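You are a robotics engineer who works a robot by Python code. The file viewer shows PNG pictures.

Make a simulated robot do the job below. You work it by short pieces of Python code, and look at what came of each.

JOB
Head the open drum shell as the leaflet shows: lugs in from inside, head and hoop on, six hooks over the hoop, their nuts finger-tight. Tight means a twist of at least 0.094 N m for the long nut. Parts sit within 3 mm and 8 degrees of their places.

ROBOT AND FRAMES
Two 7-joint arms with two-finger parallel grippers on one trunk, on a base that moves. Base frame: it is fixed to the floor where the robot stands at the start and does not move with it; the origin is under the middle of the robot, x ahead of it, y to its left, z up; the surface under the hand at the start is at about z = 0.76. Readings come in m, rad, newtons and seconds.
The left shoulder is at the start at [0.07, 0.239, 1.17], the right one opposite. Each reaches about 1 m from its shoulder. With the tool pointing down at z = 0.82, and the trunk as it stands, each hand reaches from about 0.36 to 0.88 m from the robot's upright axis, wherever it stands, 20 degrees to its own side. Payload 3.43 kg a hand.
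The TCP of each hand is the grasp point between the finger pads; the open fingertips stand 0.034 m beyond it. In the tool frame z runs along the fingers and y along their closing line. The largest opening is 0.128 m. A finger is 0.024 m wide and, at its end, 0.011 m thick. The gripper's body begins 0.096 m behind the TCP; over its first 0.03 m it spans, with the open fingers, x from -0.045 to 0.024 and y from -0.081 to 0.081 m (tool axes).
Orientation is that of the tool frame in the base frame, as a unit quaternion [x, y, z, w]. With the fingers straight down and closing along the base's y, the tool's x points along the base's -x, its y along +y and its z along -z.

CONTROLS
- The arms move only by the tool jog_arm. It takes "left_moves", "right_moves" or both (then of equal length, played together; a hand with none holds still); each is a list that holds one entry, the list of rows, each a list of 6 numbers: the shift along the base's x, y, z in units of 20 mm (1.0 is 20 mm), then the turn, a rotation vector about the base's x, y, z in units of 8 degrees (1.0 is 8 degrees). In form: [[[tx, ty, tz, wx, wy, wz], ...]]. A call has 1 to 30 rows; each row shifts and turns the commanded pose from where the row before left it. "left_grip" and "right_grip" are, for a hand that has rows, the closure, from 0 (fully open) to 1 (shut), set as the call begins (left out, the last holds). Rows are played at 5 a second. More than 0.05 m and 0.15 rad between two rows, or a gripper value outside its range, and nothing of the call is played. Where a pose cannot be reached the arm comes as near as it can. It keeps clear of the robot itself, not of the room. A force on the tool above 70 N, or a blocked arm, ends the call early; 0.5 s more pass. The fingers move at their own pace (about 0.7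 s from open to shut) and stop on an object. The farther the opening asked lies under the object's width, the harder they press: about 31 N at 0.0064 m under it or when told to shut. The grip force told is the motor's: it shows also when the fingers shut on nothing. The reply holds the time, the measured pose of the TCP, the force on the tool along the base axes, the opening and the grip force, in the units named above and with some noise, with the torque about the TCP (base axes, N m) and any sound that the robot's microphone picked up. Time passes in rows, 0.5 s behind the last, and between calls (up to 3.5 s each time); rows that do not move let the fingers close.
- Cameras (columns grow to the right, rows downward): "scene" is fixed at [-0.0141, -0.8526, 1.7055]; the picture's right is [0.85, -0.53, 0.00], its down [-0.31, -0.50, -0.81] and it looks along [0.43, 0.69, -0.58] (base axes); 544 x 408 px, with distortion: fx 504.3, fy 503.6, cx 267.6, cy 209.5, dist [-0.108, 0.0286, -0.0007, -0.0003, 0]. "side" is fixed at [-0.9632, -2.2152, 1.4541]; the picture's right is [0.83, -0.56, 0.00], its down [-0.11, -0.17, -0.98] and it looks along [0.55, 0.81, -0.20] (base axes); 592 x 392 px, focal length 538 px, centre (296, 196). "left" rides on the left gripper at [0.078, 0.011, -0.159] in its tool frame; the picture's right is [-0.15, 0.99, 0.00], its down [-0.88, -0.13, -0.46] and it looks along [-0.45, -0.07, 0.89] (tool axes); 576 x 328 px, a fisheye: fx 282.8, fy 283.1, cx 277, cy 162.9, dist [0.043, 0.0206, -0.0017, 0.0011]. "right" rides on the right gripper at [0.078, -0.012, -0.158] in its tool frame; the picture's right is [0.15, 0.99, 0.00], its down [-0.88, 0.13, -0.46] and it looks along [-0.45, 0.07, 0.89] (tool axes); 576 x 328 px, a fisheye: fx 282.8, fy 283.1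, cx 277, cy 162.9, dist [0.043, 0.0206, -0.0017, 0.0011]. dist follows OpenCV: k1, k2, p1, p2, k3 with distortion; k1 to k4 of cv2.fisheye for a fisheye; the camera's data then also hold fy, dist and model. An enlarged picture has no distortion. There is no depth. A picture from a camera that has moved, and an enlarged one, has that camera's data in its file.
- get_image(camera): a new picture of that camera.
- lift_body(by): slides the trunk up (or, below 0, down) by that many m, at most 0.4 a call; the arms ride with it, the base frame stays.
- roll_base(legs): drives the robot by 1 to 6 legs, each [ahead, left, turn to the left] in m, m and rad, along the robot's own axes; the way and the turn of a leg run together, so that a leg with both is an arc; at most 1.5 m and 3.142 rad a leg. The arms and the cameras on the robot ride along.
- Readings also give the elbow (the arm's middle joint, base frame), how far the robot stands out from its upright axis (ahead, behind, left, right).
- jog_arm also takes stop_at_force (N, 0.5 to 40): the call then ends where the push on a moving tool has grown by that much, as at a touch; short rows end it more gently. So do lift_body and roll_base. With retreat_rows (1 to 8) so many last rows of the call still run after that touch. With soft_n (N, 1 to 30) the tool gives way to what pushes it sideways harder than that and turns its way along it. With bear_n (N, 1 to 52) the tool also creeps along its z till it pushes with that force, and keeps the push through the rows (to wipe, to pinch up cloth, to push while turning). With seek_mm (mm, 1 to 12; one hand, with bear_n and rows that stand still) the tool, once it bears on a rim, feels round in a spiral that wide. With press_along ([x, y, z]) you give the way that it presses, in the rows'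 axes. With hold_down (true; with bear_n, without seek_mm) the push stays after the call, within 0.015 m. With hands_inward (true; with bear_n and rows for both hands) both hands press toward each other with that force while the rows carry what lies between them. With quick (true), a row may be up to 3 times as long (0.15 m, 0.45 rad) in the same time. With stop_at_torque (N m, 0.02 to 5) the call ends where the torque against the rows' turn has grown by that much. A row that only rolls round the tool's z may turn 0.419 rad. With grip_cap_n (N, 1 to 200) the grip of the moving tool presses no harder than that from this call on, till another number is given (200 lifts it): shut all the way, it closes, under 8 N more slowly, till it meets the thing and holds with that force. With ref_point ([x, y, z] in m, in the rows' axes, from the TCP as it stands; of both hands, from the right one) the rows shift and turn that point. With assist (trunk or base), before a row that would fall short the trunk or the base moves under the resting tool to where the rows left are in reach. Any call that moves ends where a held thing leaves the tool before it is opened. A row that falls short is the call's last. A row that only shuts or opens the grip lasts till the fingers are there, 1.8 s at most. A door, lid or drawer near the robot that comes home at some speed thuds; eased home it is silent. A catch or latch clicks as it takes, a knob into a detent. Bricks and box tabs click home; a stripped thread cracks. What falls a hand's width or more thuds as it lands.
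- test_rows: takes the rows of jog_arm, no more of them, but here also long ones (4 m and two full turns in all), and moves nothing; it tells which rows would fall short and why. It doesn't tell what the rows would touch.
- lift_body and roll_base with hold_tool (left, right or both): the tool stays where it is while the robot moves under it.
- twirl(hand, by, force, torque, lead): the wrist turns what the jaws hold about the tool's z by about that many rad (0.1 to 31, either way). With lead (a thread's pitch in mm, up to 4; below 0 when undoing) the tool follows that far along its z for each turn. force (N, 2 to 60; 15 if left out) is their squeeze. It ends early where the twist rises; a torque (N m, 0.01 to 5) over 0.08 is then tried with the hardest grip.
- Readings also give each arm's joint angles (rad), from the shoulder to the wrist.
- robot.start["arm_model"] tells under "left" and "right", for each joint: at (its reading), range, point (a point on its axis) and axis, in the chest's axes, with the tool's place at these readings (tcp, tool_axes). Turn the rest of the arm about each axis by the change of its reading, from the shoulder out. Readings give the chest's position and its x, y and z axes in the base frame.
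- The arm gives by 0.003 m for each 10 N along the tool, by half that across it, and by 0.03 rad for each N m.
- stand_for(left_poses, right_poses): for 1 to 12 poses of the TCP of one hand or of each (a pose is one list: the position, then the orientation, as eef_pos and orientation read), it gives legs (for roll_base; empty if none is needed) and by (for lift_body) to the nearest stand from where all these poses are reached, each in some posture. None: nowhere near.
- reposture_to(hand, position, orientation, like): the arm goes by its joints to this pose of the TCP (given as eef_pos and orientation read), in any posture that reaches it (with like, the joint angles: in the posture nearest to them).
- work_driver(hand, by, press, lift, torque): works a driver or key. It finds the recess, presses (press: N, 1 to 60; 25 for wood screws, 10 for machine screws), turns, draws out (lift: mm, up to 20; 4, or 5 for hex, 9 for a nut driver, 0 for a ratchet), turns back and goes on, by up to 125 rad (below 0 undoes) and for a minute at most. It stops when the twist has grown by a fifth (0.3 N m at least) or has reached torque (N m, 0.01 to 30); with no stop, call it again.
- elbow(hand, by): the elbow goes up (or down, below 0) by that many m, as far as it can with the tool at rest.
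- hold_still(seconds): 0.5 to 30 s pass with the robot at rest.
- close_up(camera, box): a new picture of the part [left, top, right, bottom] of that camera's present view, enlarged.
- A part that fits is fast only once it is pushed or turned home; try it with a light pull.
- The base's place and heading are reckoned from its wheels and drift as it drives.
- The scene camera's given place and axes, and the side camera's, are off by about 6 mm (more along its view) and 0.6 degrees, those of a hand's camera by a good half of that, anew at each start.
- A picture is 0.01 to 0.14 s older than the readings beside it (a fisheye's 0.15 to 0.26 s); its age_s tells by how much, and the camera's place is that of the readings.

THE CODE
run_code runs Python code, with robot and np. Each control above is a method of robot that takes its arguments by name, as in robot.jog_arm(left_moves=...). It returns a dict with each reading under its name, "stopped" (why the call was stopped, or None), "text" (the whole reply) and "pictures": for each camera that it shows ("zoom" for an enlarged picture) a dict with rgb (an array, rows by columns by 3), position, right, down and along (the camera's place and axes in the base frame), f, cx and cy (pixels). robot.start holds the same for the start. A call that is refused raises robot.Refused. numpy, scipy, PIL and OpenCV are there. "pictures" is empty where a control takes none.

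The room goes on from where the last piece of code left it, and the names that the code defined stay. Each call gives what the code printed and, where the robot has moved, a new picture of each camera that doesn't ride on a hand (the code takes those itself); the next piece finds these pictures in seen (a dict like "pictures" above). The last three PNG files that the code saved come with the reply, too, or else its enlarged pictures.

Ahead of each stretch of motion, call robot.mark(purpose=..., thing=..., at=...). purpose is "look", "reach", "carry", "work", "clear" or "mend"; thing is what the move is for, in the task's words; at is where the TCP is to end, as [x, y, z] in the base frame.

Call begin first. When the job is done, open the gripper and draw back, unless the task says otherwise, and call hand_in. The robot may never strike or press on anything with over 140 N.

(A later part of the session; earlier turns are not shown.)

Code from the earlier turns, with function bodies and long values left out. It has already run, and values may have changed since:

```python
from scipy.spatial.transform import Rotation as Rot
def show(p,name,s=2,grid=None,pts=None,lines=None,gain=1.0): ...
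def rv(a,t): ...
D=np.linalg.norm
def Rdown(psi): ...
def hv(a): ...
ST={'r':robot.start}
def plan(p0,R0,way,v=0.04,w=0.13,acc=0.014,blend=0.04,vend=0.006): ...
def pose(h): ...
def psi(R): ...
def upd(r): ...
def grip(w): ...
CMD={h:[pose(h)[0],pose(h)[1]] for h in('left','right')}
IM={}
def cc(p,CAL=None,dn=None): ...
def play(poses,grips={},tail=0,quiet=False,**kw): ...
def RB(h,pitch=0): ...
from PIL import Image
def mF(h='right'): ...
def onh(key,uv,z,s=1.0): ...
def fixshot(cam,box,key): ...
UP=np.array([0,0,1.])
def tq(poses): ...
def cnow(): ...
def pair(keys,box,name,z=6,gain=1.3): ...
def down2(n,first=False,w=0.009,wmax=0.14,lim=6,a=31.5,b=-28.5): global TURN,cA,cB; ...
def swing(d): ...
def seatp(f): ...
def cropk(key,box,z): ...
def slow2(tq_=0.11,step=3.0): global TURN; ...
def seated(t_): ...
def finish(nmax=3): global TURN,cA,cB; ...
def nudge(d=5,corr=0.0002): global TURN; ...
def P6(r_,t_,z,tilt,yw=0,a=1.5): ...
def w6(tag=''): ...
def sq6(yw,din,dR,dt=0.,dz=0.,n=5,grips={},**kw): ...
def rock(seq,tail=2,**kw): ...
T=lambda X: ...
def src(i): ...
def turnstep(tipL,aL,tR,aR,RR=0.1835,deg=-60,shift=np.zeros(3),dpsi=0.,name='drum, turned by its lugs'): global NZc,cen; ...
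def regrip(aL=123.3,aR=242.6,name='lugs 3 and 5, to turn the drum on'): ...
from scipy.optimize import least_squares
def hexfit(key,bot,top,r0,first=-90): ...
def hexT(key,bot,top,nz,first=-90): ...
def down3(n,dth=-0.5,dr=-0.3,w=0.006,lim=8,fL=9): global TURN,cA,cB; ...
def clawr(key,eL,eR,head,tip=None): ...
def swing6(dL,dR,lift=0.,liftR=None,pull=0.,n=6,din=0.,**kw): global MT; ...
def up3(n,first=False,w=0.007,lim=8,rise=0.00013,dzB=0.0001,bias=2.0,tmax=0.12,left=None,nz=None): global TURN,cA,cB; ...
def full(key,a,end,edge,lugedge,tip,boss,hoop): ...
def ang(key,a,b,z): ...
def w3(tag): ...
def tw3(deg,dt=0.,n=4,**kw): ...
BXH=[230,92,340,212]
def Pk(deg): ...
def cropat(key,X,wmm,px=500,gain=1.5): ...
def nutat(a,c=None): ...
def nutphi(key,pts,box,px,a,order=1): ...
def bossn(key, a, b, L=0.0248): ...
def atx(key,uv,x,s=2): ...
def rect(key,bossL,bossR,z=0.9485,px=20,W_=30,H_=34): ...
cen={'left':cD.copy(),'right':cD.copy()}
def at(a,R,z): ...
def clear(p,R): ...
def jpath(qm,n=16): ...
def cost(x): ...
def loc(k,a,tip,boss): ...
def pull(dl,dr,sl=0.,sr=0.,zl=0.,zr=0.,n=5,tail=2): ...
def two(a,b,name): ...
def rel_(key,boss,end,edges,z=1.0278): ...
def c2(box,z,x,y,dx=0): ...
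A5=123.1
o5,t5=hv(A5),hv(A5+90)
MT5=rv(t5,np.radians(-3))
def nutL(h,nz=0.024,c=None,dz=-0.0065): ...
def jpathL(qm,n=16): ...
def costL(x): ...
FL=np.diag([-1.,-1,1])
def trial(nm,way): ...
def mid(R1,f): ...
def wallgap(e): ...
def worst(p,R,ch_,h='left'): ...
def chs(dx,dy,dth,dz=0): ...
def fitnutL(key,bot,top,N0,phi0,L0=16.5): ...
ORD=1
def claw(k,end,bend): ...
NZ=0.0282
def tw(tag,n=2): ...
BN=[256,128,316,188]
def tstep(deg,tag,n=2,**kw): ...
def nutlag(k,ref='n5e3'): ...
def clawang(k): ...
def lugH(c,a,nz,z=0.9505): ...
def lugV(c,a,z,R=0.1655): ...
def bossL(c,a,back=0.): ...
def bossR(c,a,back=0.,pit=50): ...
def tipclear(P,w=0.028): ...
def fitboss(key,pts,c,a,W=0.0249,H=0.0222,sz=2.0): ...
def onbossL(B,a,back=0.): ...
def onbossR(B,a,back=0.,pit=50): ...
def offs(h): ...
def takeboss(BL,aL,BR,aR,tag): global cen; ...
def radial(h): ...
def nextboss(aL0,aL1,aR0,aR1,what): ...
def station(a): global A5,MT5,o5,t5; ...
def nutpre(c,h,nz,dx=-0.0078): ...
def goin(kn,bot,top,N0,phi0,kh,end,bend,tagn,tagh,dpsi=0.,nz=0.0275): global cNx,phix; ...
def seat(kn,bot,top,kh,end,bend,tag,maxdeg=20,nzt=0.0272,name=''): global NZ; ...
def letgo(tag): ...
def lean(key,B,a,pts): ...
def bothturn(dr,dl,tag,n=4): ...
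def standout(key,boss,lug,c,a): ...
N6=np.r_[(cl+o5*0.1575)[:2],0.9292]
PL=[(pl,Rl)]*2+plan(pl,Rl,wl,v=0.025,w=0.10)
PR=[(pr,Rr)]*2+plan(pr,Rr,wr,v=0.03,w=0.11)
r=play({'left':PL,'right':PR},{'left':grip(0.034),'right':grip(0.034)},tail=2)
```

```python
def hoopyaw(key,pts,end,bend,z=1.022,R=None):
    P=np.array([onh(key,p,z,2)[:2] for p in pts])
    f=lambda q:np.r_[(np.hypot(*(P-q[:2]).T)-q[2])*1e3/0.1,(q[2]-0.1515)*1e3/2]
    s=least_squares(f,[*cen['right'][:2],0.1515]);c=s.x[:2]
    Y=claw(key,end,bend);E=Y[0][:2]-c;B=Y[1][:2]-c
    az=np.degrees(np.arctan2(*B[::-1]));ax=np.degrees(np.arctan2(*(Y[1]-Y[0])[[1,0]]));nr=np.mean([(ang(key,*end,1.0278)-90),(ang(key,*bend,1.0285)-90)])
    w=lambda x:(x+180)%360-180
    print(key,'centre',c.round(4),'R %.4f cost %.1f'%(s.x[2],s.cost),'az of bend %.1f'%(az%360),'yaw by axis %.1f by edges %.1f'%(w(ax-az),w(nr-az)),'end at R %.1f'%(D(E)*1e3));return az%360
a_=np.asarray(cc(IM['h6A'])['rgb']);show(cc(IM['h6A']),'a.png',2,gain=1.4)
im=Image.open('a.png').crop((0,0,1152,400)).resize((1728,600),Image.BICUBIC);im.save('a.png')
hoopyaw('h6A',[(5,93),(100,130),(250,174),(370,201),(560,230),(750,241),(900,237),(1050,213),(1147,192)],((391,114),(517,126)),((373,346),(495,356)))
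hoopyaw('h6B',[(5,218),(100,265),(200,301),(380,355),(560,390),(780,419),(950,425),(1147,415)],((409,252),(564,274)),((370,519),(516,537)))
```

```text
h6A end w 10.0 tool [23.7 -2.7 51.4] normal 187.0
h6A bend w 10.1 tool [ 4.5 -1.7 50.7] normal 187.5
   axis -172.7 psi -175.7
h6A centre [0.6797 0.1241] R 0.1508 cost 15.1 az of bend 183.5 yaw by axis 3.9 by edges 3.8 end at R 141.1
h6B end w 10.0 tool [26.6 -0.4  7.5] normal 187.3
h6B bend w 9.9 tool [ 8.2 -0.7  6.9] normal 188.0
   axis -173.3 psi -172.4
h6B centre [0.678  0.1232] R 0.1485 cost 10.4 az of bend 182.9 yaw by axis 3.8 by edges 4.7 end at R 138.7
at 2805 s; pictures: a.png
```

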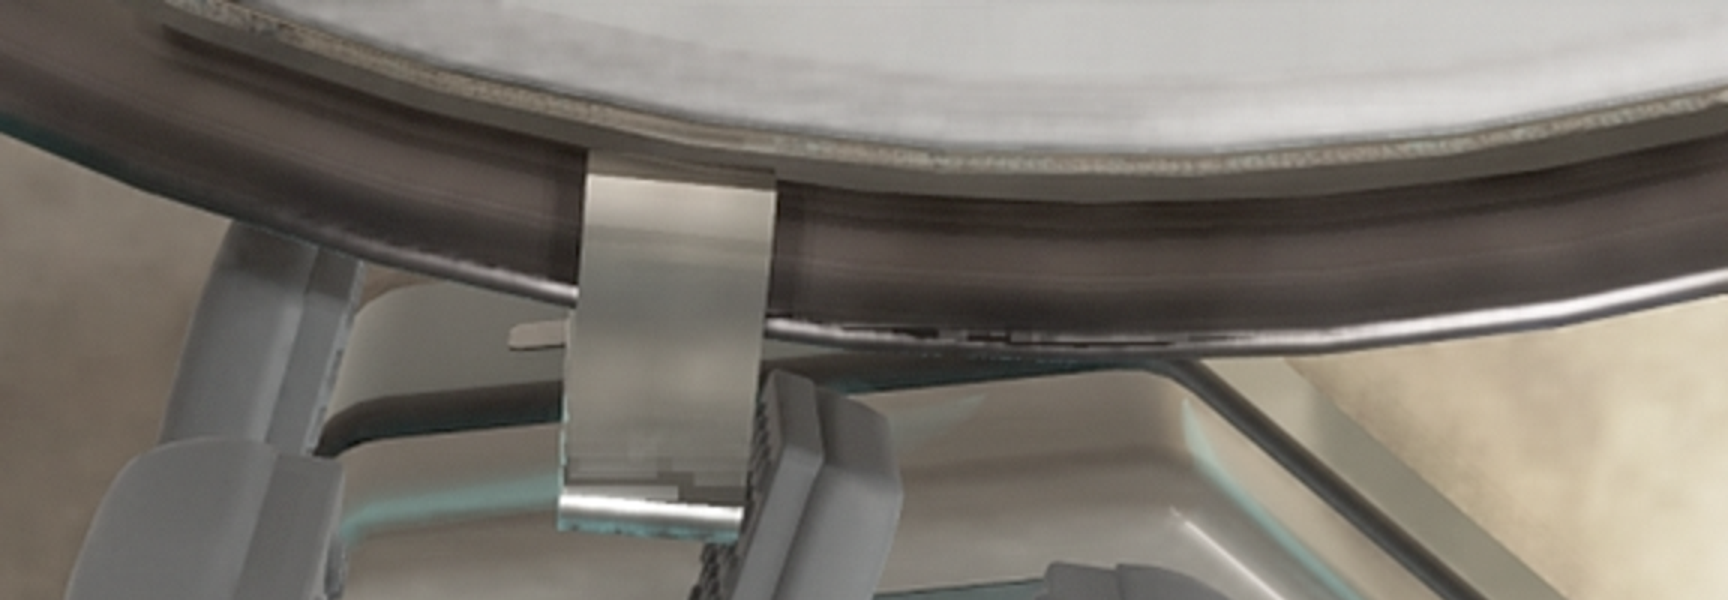

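```python
HN,HP='left','right'
def tw(tag,n=1):
    S_=[ST['r']]
    for i in range(n): S_.append(upd(robot.hold_still(seconds=0.5)))
    Fl=np.mean([s.get(HN+'_mean force',s[HN+'_ft_force']) for s in S_],0);Fr=np.mean([s.get(HP+'_mean force',s[HP+'_ft_force']) for s in S_],0)
    R=pose(HN)[1];Tl=np.mean([s[HN+'_ft_torque'] for s in S_],0)-np.cross(R@[-0.006,0,NZ],Fl)
    Tr=np.mean([s[HP+'_ft_torque'] for s in S_],0)-np.cross(-o5*0.019,Fr)
    hd=np.mean([np.degrees(np.arctan2(*Rot.from_quat(s[HN+'_orientation']).as_matrix()[[1,0],2])) for s in S_])
    print(tag,'hd %.1f twist %.3f F o %.1f t %.1f z %.1f w %.4f | pinch Tz %.3f F o %.1f t %.1f z %.1f w %.4f'%(hd,-Tl[2],Fl@o5,Fl@t5,Fl[2],np.mean([s[HN+'_gripper_width'] for s in S_]),Tr[2],Fr@o5,Fr@t5,Fr[2],S_[-1][HP+'_gripper_width']));return -Tl[2]
def nutarc(angles):
    p,R=CMD[HN];v=np.array([-0.006,0,NZ]);c=p+R@v;ax=MT5@UP
    return [(c-(rv(ax,np.radians(a))@R)@v,rv(ax,np.radians(a))@R) for a in angles]
def hookarc(angles,px=0.020):
    q,Q=CMD[HP];o=np.array([px,0,0.01]);g=q+Q@o
    return [(g-(rv(UP,np.radians(a))@Q)@o,rv(UP,np.radians(a))@Q) for a in angles]
def pinch(kn,bot,top,kh,end,bend,nzt=0.0272):
    global NZ
    c,x=fitnutL(kn,bot,top,cNx,phix);Y=claw(kh,end,bend);k=IM[kn];e=k['R'].T@(c-k['tcp'])
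    k=IM[kh];f=k['R'].T@((Y[0]+Y[1])/2-k['tcp'])
    pl,Rl=CMD[HN];pr,Rr=CMD[HP];dz=np.clip(e[2]-nzt,-0.002,0.003);NZ=e[2]-dz
    gl=pl+Rl@np.array([np.clip(e[0]+0.0064,-0.001,0.003),e[1],dz])
    gr=pr+Rr@np.array([np.clip(f[0]-0.0145,-0.003,0.004),f[1],0])
    r=play({HN:[(gl,Rl)]*2,HP:[((pr+gr)/2,Rr),(gr,Rr)]},tail=1,quiet=True,stop_at_force=3)
    if r['stopped']: print(r['stopped']);return False
    r=play({HN:[(gl,Rl)]*2,HP:[(gr,Rr)]*2},{HP:1.0},tail=1,quiet=True)
    print('pinch',r[HP+'_gripper_width'],mF(HP));return 0.0085<r[HP+'_gripper_width']<0.0102 and D(mF(HP))<6
def tighten(tag,name,maxdeg=20):
    r=play({HN:[tuple(CMD[HN])]*3},{HN:1.0},quiet=True);tw('closed',1);fixshot(HN,BN,tag+'0')
    if not(0.0117<r[HN+'_gripper_width']<0.0129 and D(mF(HN))<5): print('grip?');return
    robot.mark(purpose='mend',thing=name,at=list(map(float,CMD[HN][0])))
    r=play({HN:nutarc(np.arange(1.25,maxdeg+.1,1.25))},quiet=True,stop_at_torque=0.15);print(r['stopped']);t_=tw('stop',1);fixshot(HN,BN,tag+'1')
    for i in range(3):
        if t_>0.235 or not r['stopped'] or ST['r'][HN+'_gripper_width']>0.0129: break
        play({HN:nutarc([0.6,1.2])},quiet=True,tail=2);t_=tw('more',1)
    fixshot(HN,BN,tag+'2');fixshot(HP,BXH,tag+'h')
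    pair([tag+'0',tag+'1',tag+'2'],[100,60,480,480],'a.png',z=1,gain=1.6);show(cc(IM[tag+'h']),'b.png',2,gain=1.4);return t_
robot.mark(purpose='mend',thing='hook 6 (square it)',at=list(map(float,CMD['right'][0])))
ok=pinch('n6B',[(474,457),(566,460),(651,433)],[(500,660),(588,666),(672,641)],'h6B',((409,252),(564,274)),((370,519),(516,537)),nzt=0.0255)
if ok:
    r=play({HP:hookarc([-1.2,-2.6,-4.2,-5.4,-6.0])},tail=2,quiet=True);print(r['stopped']);tw('squared',0)
    fixshot('left',BXH,'n6C');fixshot('right',BXH,'h6C')
    show(cc(IM['n6C']),'a.png',2,gain=1.6);show(cc(IM['h6C']),'b.png',2,gain=1.4)
```

```text
n6B d [-1.5  1.3 -1.5] corner az 171.6 tilt 2.8 roll -1.8 len 16.5 cost 9.4 tool [-4.6  2.2 23.1] hand heading -6.6
h6B end w 10.0 tool [26.6 -0.4  7.5] normal 187.3
h6B bend w 9.9 tool [ 8.2 -0.7  6.9] normal 188.0
   axis -173.3 psi -172.4
pinch 0.0092 [0.2  0.02 0.2 ]
None
squared hd -6.5 twist -0.035 F o -0.1 t -0.2 z -0.3 w 0.0201 | pinch Tz 0.366 F o -1.5 t 2.9 z 0.3 w 0.0093
at 2809 s; pictures: scene, side, a.png, b.png
```

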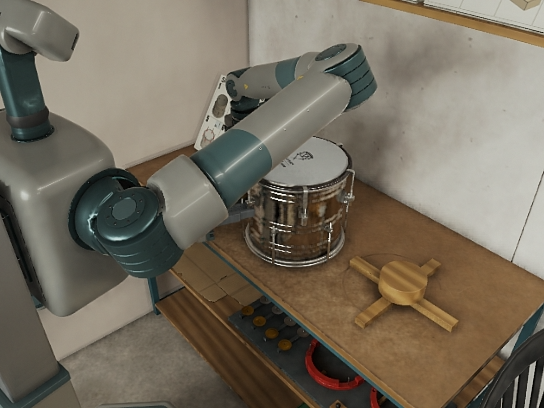

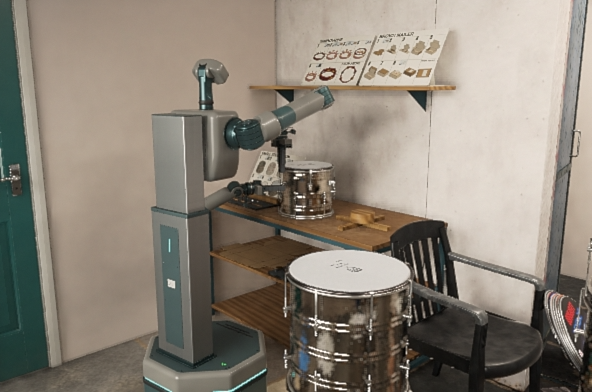

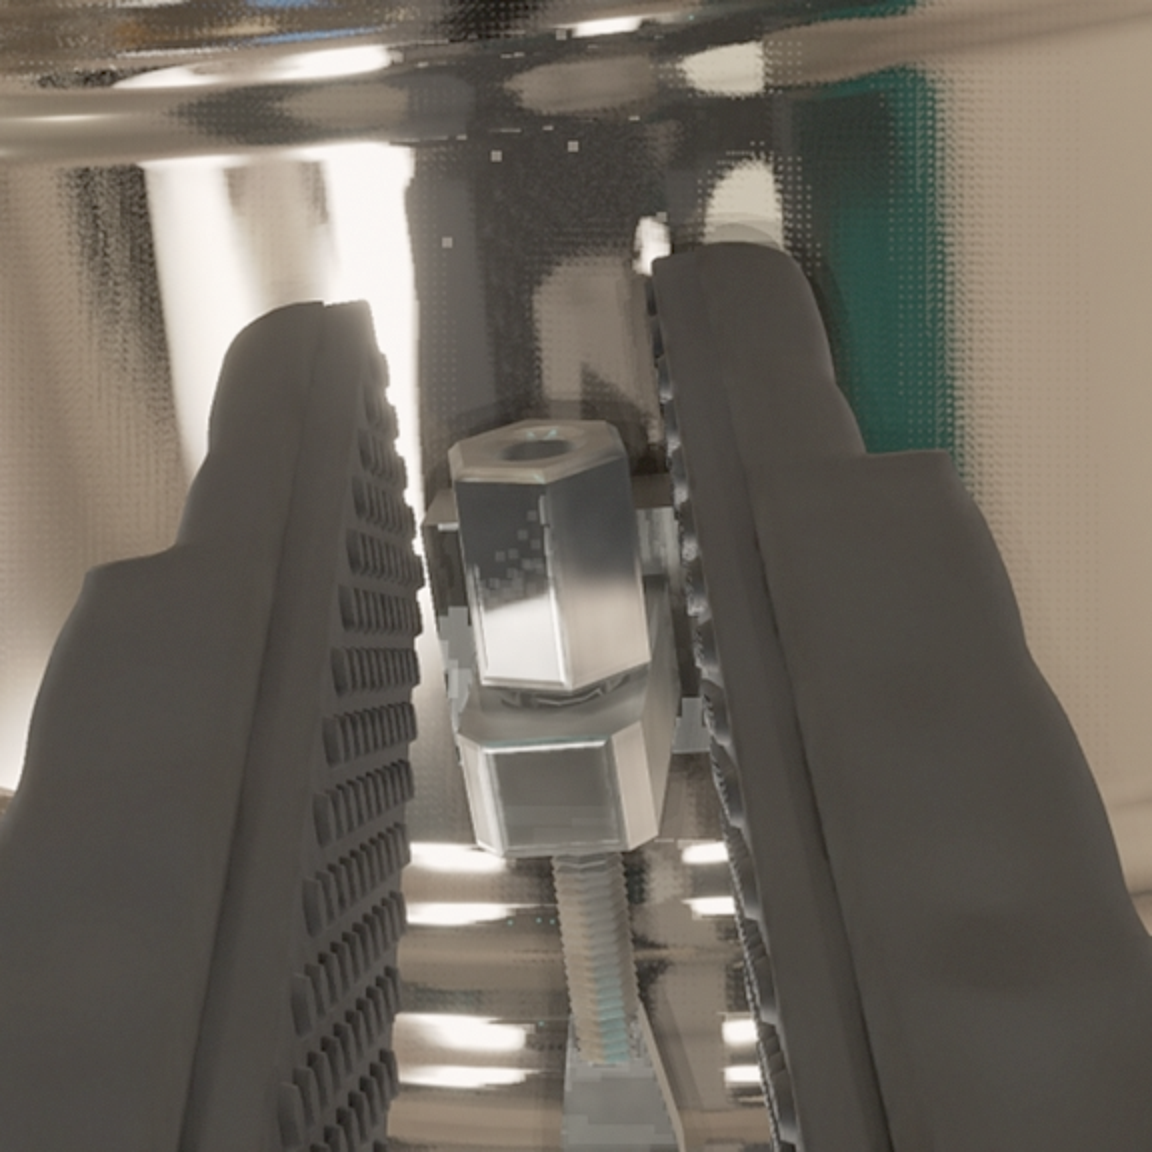

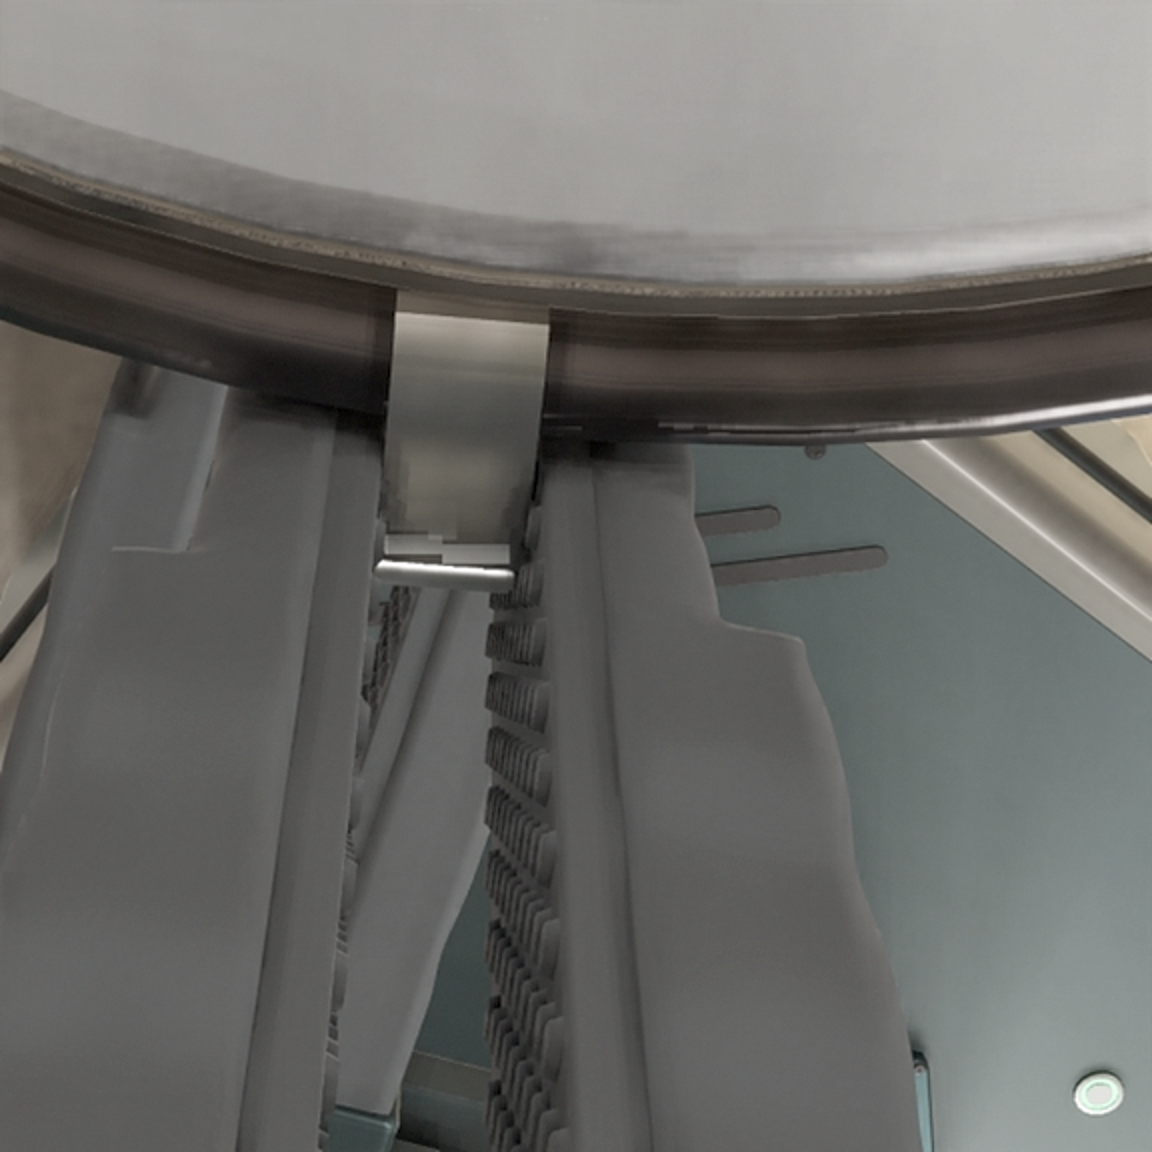

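```python
hoopyaw('h6C',[(5,321),(120,358),(230,385),(340,408),(700,443),(900,439),(1030,429),(1147,413)],((395,311),(549,323)),((372,571),(517,580)))
fitnutL('n6C',[(453,479),(544,482),(629,454)],[(479,682),(567,688),(651,661)],cNx,phix)
print(ST['r']['right_ft_torque'],ST['r']['right_ft_force'],psi(pose('right')[1]),psi(CMD['right'][1]))
pair(['n6B','n6C'],[200,180,380,576],'a.png',z=3,gain=1.5)
```

```text
h6C end w 10.1 tool [22.5 -0.8  8.6] normal 185.9
h6C bend w 9.9 tool [ 4.2 -0.   8. ] normal 186.6
   axis -175.4 psi -177.6
h6C centre [0.6799 0.1238] R 0.1517 cost 1.3 az of bend 182.9 yaw by axis 1.8 by edges 3.4 end at R 141.8
n6C d [-4.   0.4 -0.4] corner az 170.8 tilt 2.9 roll -1.8 len 16.6 cost 9.5 tool [-6.2  0.3 23.4] hand heading -6.7
[0.1, 0.17, 0.31] [2.0, -3.0, -0.7] -177.5948752724848 -178.68862098710338
at 2809 s; pictures: a.png
```

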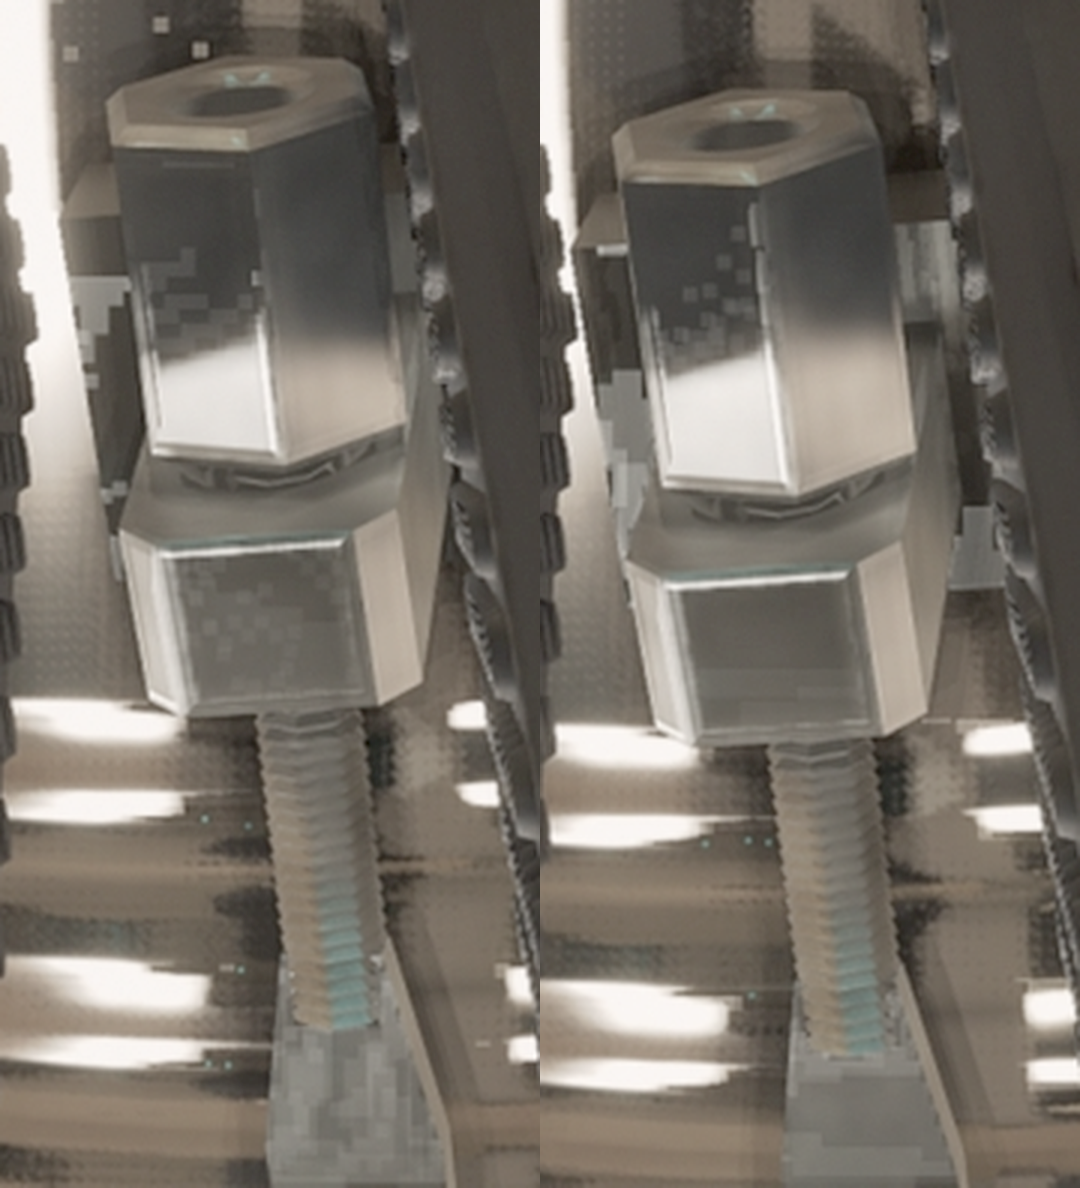

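```python
NZ=0.0236
t_=tighten('s6','nut of hook 6 (tighten)')
```

```text
closed hd -6.8 twist 0.105 F o -0.2 t 1.5 z -0.1 w 0.0124 | pinch Tz 0.187 F o -1.0 t 2.7 z 0.1 w 0.0093
stopped in row 4 (left hand): the torque grew by the amount asked; the commanded pose is now the measured one
stop hd -5.3 twist 0.063 F o -0.0 t 1.8 z 0.3 w 0.0124 | pinch Tz 0.065 F o 0.7 t 2.6 z -0.0 w 0.0092
more hd -4.7 twist 0.311 F o 0.4 t 0.7 z 0.1 w 0.0124 | pinch Tz 0.185 F o 0.9 t 2.7 z 0.4 w 0.0092
at 2814 s; pictures: scene, side, a.png, b.png
```

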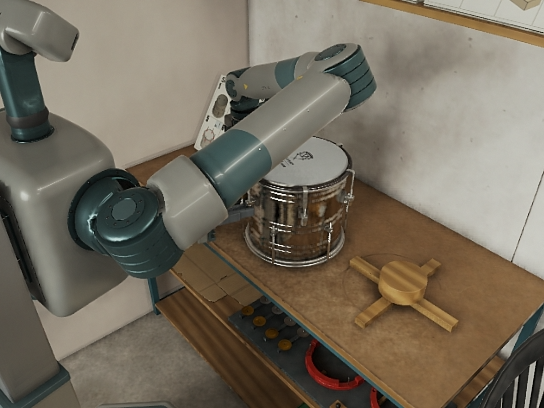

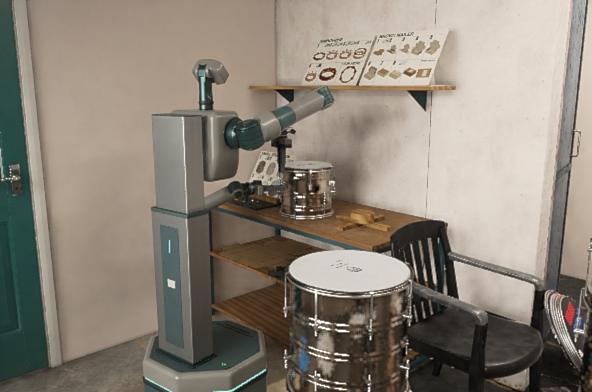

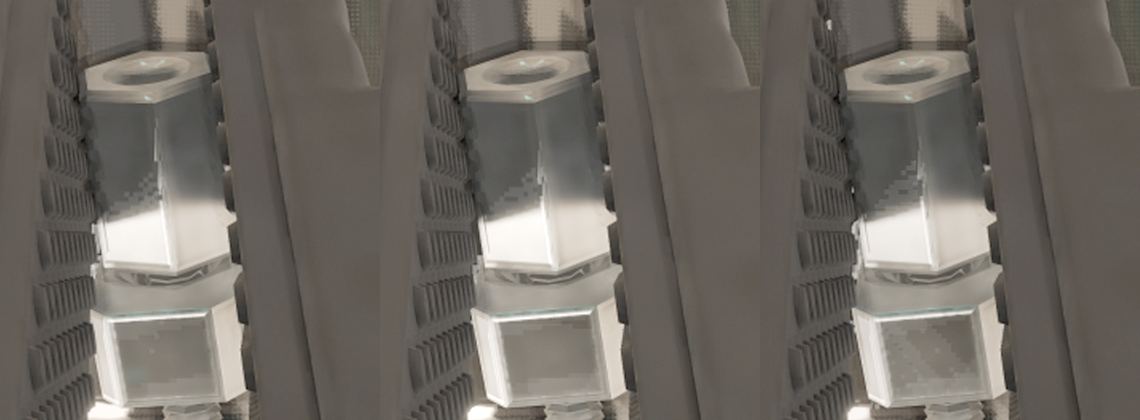

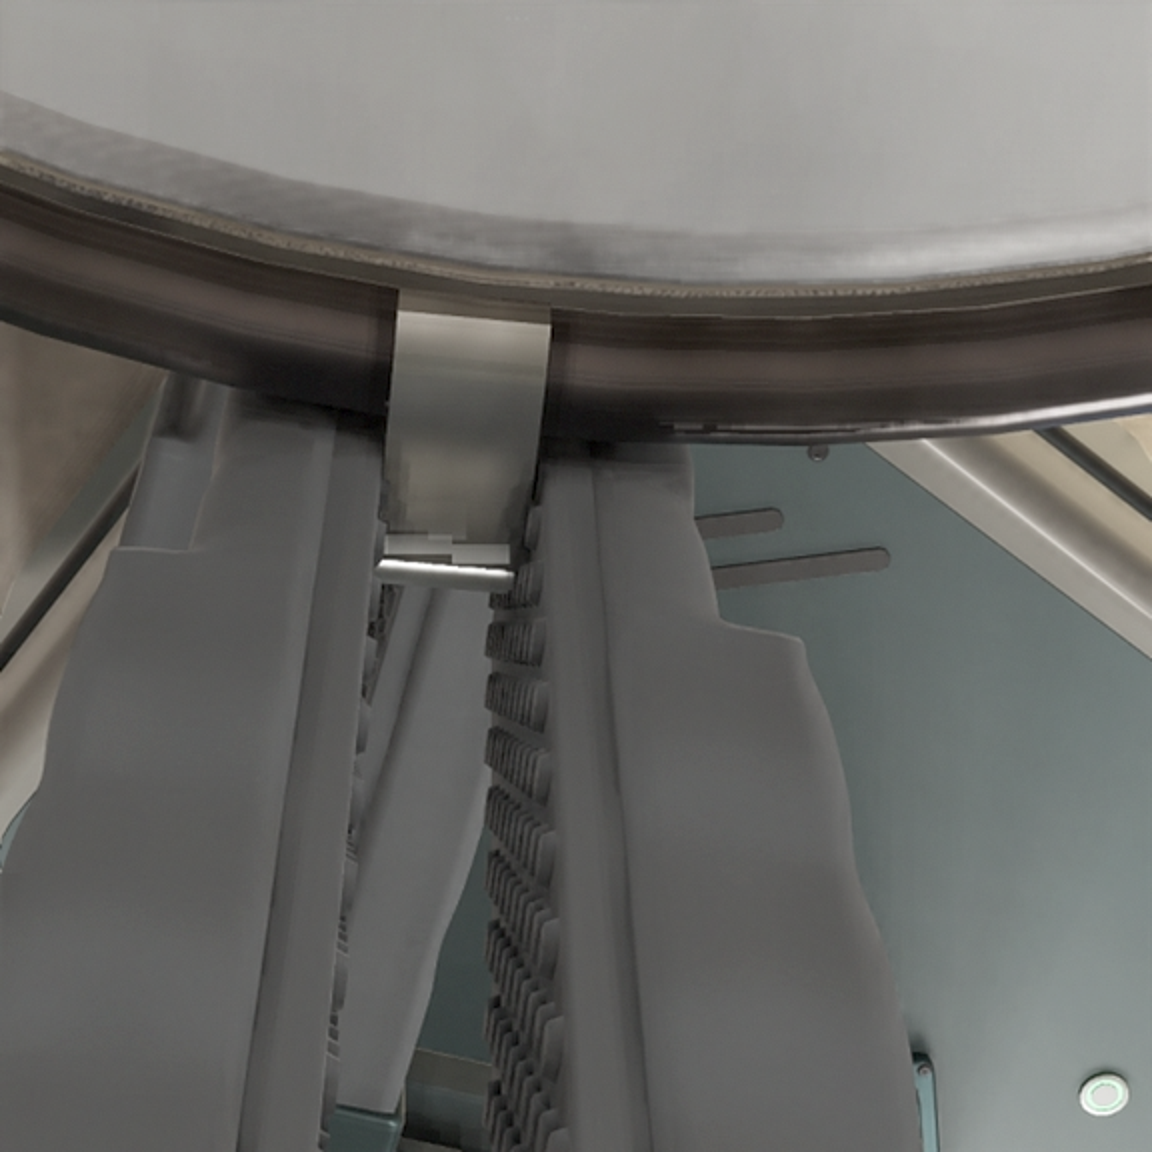

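```python
robot.mark(purpose='mend',thing='hook 6 (square it) together with its nut',at=list(map(float,CMD['right'][0])))
r=play({HP:hookarc([-1,-2.2,-3.4,-4.5],px=0.014),HN:nutarc([-1,-2.2,-3.4,-4.2])},tail=2,quiet=True);print(r['stopped']);tw('both',1)
fixshot('right',BXH,'h6D');fixshot('left',BN,'n6D');show(cc(IM['h6D']),'b.png',2,gain=1.4);pair(['s62','n6D'],[100,60,480,480],'a.png',z=1,gain=1.6)
```

```text
None
both hd -8.5 twist 0.148 F o -1.7 t -0.9 z 0.7 w 0.0123 | pinch Tz 0.353 F o 1.1 t 2.0 z 0.1 w 0.0095
at 2816 s; pictures: scene, side, b.png, a.png
```

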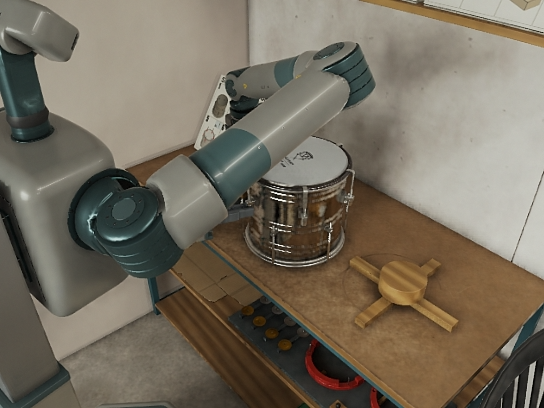

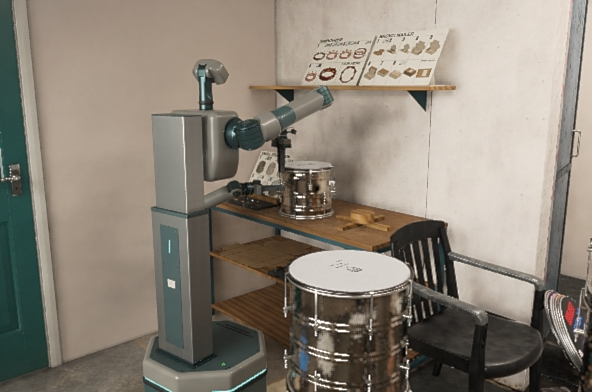

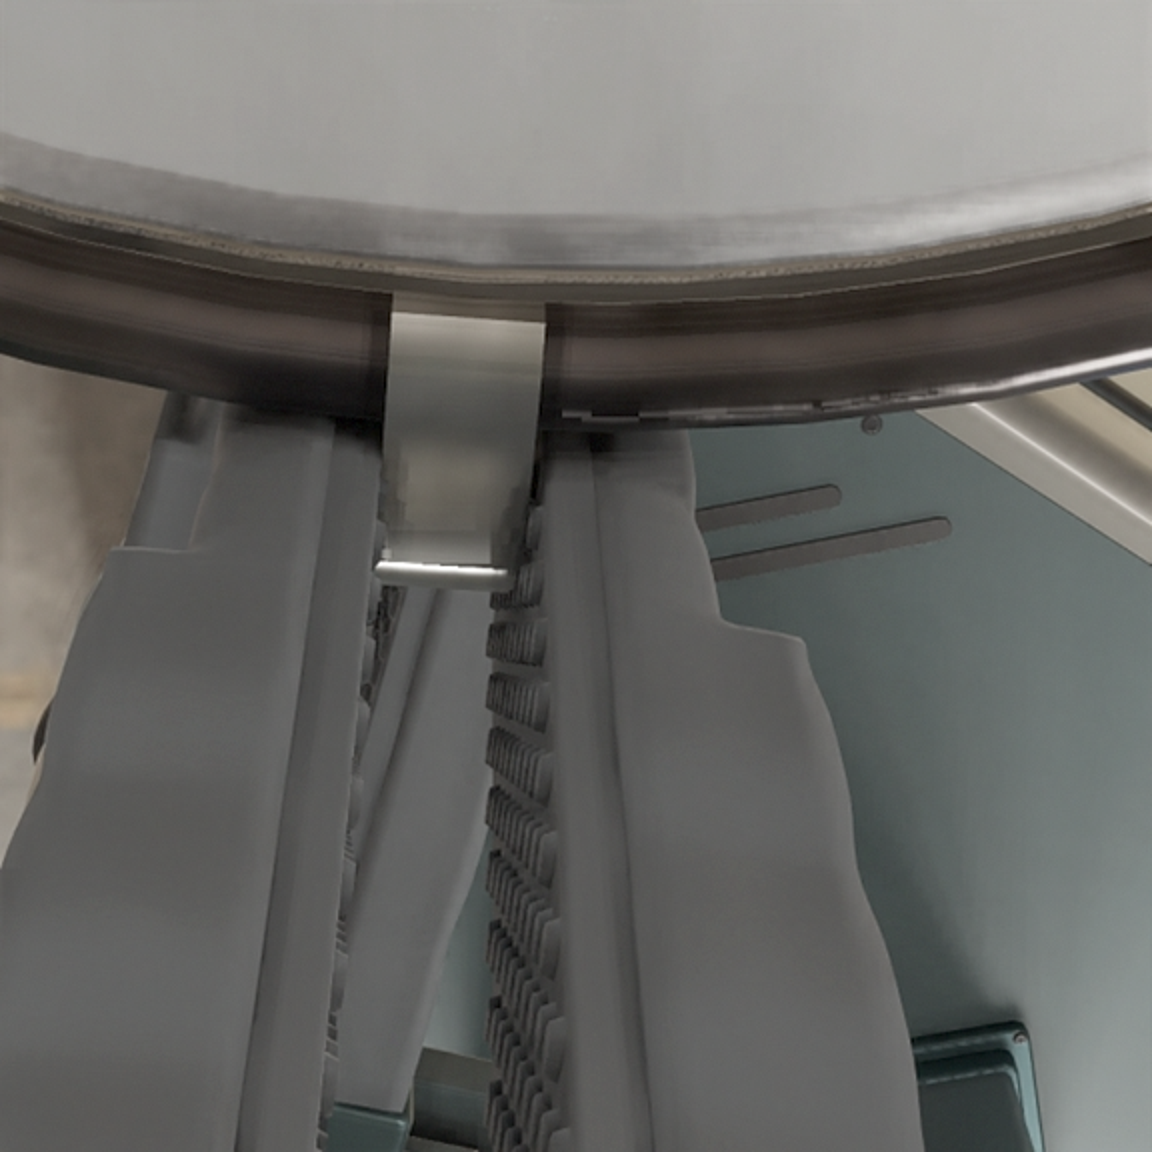

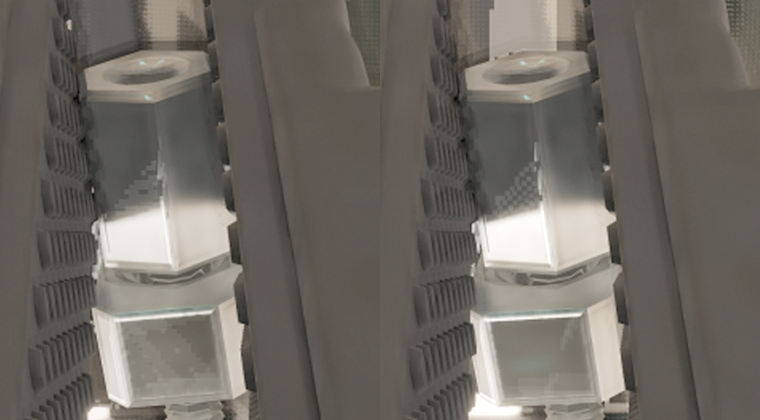

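```python
hoopyaw('h6D',[(5,354),(160,389),(260,406),(370,419),(700,428),(900,412),(1050,388),(1147,367)],((391,312),(545,323)),((372,572),(517,580)))
robot.mark(purpose='mend',thing='nut of hook 6 (tighten)',at=list(map(float,CMD['left'][0])))
r=play({HN:nutarc([0.5,1.0])},tail=2,quiet=True);t_=tw('nip',1)
if t_<0.22:
    r=play({HN:nutarc([0.5,1.0])},tail=2,quiet=True);t_=tw('nip',1)
fixshot('right',BXH,'h6E');show(cc(IM['h6E']),'b.png',2,gain=1.4)
```

```text
h6D end w 10.0 tool [22.5 -1.   8.5] normal 182.1
h6D bend w 9.9 tool [ 4.2 -0.   7.9] normal 182.8
   axis -178.7 psi 178.2
h6D centre [0.6799 0.1237] R 0.1513 cost 0.2 az of bend 182.4 yaw by axis -1.2 by edges -0.0 end at R 141.3
nip hd -7.9 twist 0.329 F o -1.7 t -2.0 z 0.1 w 0.0123 | pinch Tz 0.317 F o 1.1 t 2.2 z -0.0 w 0.0095
at 2817 s; pictures: scene, side, b.png
```

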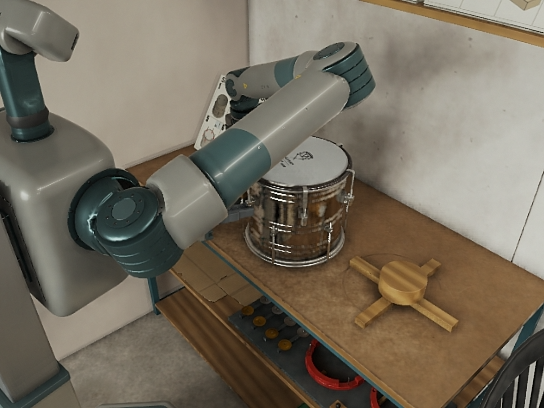

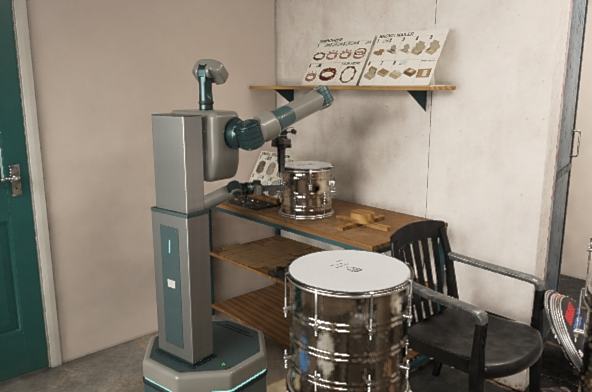

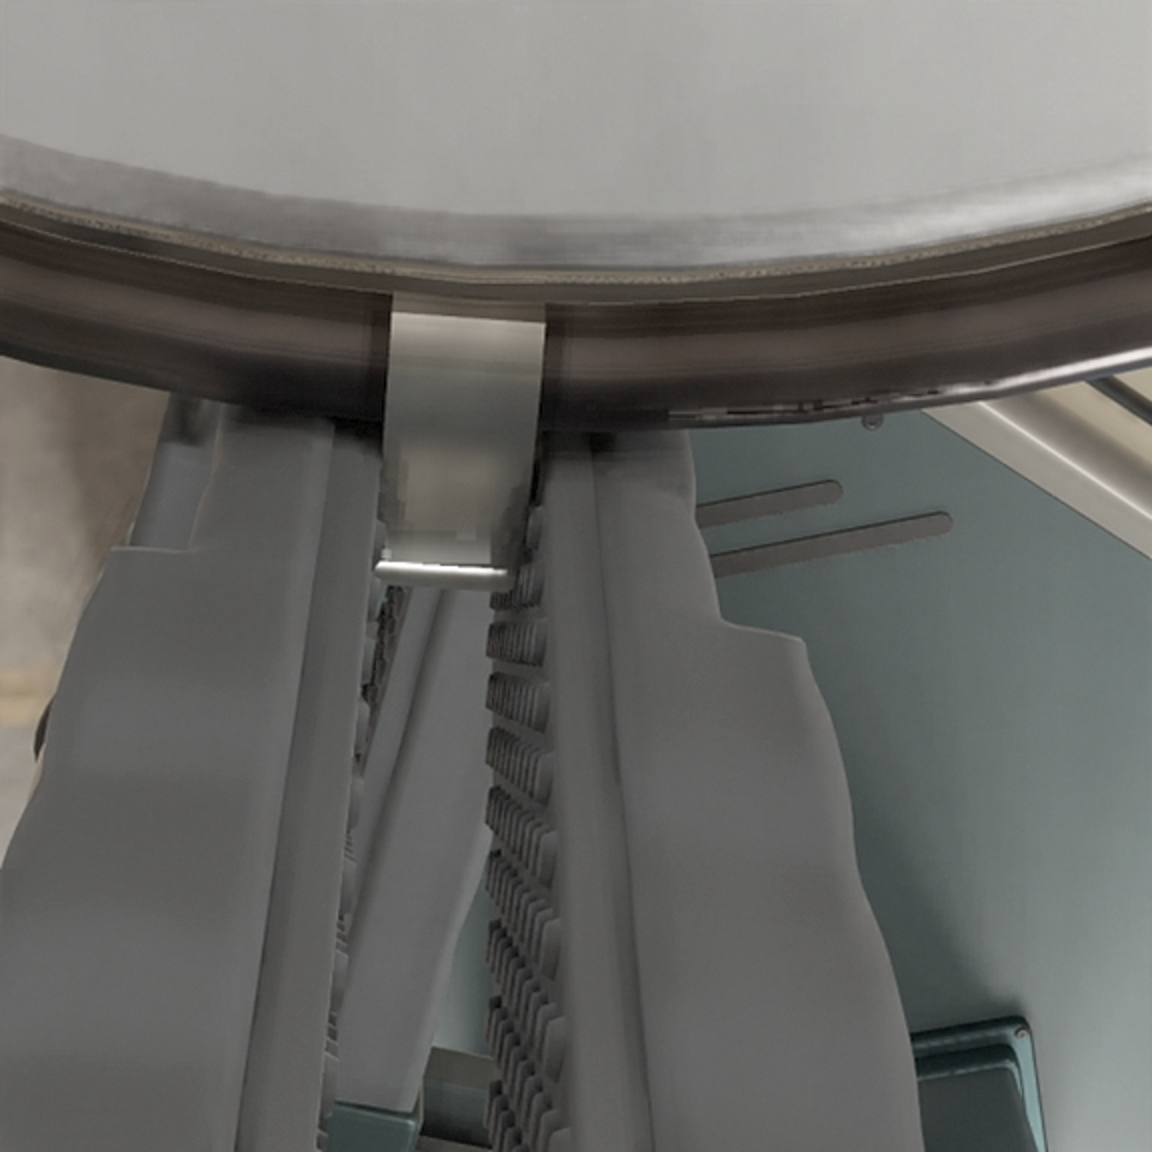

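```python
cl,cr=cen['left'],np.array([0.6799,0.1237,0])
cl=np.array([0.6815,0.1225,0])
pl,Rl=CMD['left'];pr,Rr=CMD['right']
station(242.9);N1=np.r_[(cl+o5*0.1575)[:2],0.9285]
p1=pl-Rl[:,2]*0.030
wl=[(p1,Rl,0.01)]+[(np.r_[(cl+hv(a)*0.228)[:2],0.925],RB(h_)@FL,0.05) for a,h_ in((198,8),(218,24))]+[nutpre(N1,34,0.073)+(0.012,),nutpre(N1,34,0.060),nutpre(N1,34,0.027),nutpre(N1,45,0.027)]
hov=(np.r_[(cr+o5*0.1625)[:2],1.078],Rdown(A5))
wr=[(pr+UP*0.052,Rr,0.02),(np.r_[(cr+hv(213)*0.155)[:2],1.09],Rdown(213),0.05),hov,(hov[0]-UP*0.042,hov[1])]
PL=plan(pl,Rl,wl,v=0.03,w=0.11);PR=plan(pr,Rr,wr,v=0.03,w=0.12)
print(len(PL),len(PR),tq({'left':PL,'right':PR}))
for h in('left','right'): print([tuple(np.round(j['range'],2)) for j in robot.start['arm_model'][h]['joints']] if 'joints' in robot.start['arm_model'][h] else robot.start['arm_model'][h])
print({k:v for k,v in ST['r'].items() if k not in('pictures','text')})
```

```text
13 14 left hand would fall short: row 9, 11, 12 (row 9: the arm would meet the robot's body; short by 0.008 m and 0.017 rad; no clear posture reaches the last pose from here; it does with the base -0.071 m ahead and -0.071 to the left; it does with the tool turned by [0.0, -0.017, -0.262] rad about the base axes; with assist the robot looks for a place from which the rows are in reach)
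{'at': [0.42202, 1.88478, -0.34086, 1.95128, 1.87152, -1.55264, 0.26093], 'range': [[-1.15192, 2.96706], [-0.40143, 2.56563], [-2.56563, 2.56563], [0.03491, 2.51327], [-2.86234, 2.86234], [-2.00713, 2.00713], [-3.00197, 3.00197]], 'point': [[0.0665, 0.1609, 0.0009], [0.0665, 0.237, 0.0011], [0.0501, 0.3592, 0.0375], [0.0443, 0.6476, 0.1257], [0.1565, 0.6499, 0.1341], [0.3776, 0.591, 0.131], [0.3779, 0.5911, 0.076]], 'axis': [[0.0, -1.0, -0.0021], [0.9111, -0.0009, 0.4123], [0.1273, -0.9505, -0.2834], [0.065, 0.2931, -0.9539], [-0.9662, 0.2573, 0.0133], [-0.2574, -0.9663, -0.0038], [-0.0057, -0.0025, 1.0]], 'slides': [False, False, False, False, False, False, False], 'tcp': [0.379, 0.5916, -0.105], 'tool_axes': [[-1.0, -0.0006, -0.0057], [-0.0006, 1.0, 0.0025], [0.0057, 0.0025, -1.0]]}
{'at': [1.6612, 0.22183, -1.18333, 2.00102, -1.31144, 1.89822, -1.30254], 'range': [[-1.15192, 2.96706], [-0.40143, 2.56563], [-2.56563, 2.56563], [0.03491, 2.51327], [-2.86234, 2.86234], [-2.00713, 2.00713], [-3.00197, 3.00197]], 'point': [[0.0665, -0.1657, 0.0002], [0.0665, -0.2419, 0.0001], [0.1913, -0.2702, 0.0117], [0.4881, -0.3068, 0.0518], [0.4919, -0.2028, 0.0947], [0.4341, 0.0059, 0.1686], [0.4344, 0.0061, 0.1136]], 'axis': [[0.0, -1.0, -0.0021], [0.0932, 0.0021, -0.9956], [0.9712, -0.2203, 0.0905], [-0.1691, -0.3705, 0.9133], [-0.2526, 0.912, 0.3232], [-0.9642, -0.2652, -0.0053], [0.0047, 0.0031, -1.0]], 'slides': [False, False, False, False, False, False, False], 'tcp': [0.4352, 0.0067, -0.0674], 'tool_axes': [[-1.0, -0.0002, -0.0047], [-0.0002, 1.0, 0.0031], [0.0047, 0.0031, -1.0]]}
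{'stopped': None, 'clock': 2817.4, 'left_eef_pos': [0.4964, 0.1205, 0.9216], 'left_orientation': [0.05, 0.726, -0.047, 0.685], 'left_ft_force': [2.0, 2.0, 0.0], 'left_mean force': [1.72, 2.07, 0.01], 'left_ft_torque': [0.04, -0.03, -0.27], 'left_gripper_width': 0.0123, 'left_gripper_force': 31.3, 'left_joint angles': [-0.016, 0.251, -0.677, 2.182, -0.419, -0.579, 0.559], 'left_elbow': [-0.0272, 0.2881, 0.828], 'right_eef_pos': [0.5171, 0.1165, 1.037], 'right_orientation': [1.0, -0.017, -0.002, 0.005], 'right_ft_force': [-0.5, -2.7, -0.4], 'right_mean force': [-0.79, -2.11, -0.36], 'right_ft_torque': [-0.06, 0.04, 0.27], 'right_gripper_width': 0.0095, 'right_gripper_force': 30.9, 'right_joint angles': [1.948, 0.239, -1.993, 1.784, -1.253, 1.201, 1.752], 'right_elbow': [0.5317, -0.1982, 1.3917], 'trunk travel left (down, up)': [-0.726, 0.214], 'robot x, y, heading': [-0.0088, -0.0465, 0.317], 'stands out': [0.653, 0.299, 0.404, 0.383], 'chest position': [-0.0076, -0.0476, 1.2451], 'chest axes': [[0.9504, 0.3111, -0.0033], [-0.3111, 0.9504, -0.0001], [0.0031, 0.0011, 1.0]], 'stops so far': 3}
at 2817 s; pictures: scene, side
```

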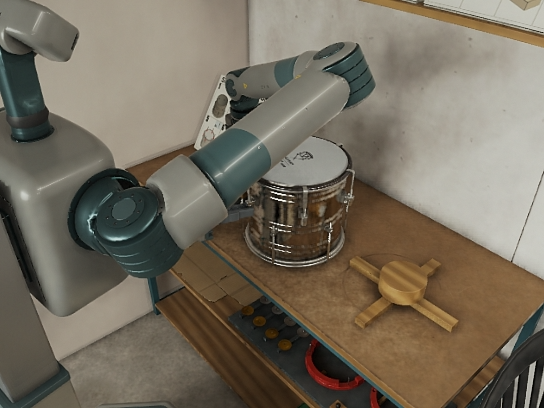

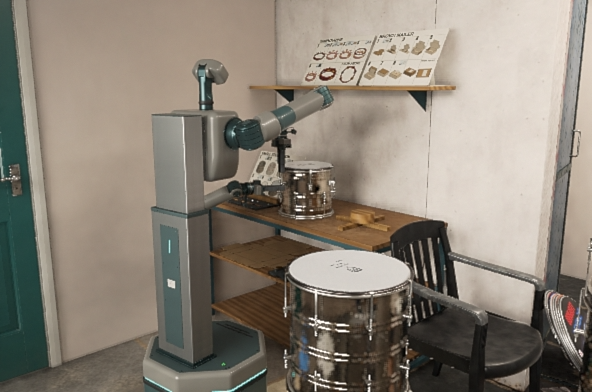

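```python
def nutpreU(c,h,nz,dx=0.0078):
    R=MT5@RB(h);return (c-R@np.array([dx,0,nz]),R)
def P7(x): return list(map(float,np.r_[x[0],Rot.from_matrix(x[1]).as_quat()]))
LP=[];RP=[]
for a,h0 in((242.9,34),(302.9,90)):
    station(a);Nn=np.r_[(cr+o5*0.1575)[:2],0.9285]
    RP+=[nutpreU(Nn,h0,0.075),nutpreU(Nn,h0,0.026),nutpreU(Nn,h0+14,0.026)]
    LP+=[(np.r_[(cr+o5*0.1635)[:2],z],Rdown(a)) for z in(1.09,1.036)]
print(robot.stand_for(left_poses=[P7(x) for x in LP],right_poses=[P7(x) for x in RP])['text'])
print(robot.stand_for(left_poses=[P7(x) for x in LP[:2]],right_poses=[P7(x) for x in RP[:3]])['text'])
fixshot('scene',[150,150,530,408],'sc1');show(cc(IM['sc1']),'a.png',2)
print(cc(IM['sc1'])['rgb'].shape,ORD)
```

```text
legs: [[0.075, -0.3, 0.0]]
by: -0.1
legs: [[0.15, 0.0, 0.0]]
by: 0.0
(410, 544, 3) 1
at 2817 s; pictures: scene, side, a.png
```

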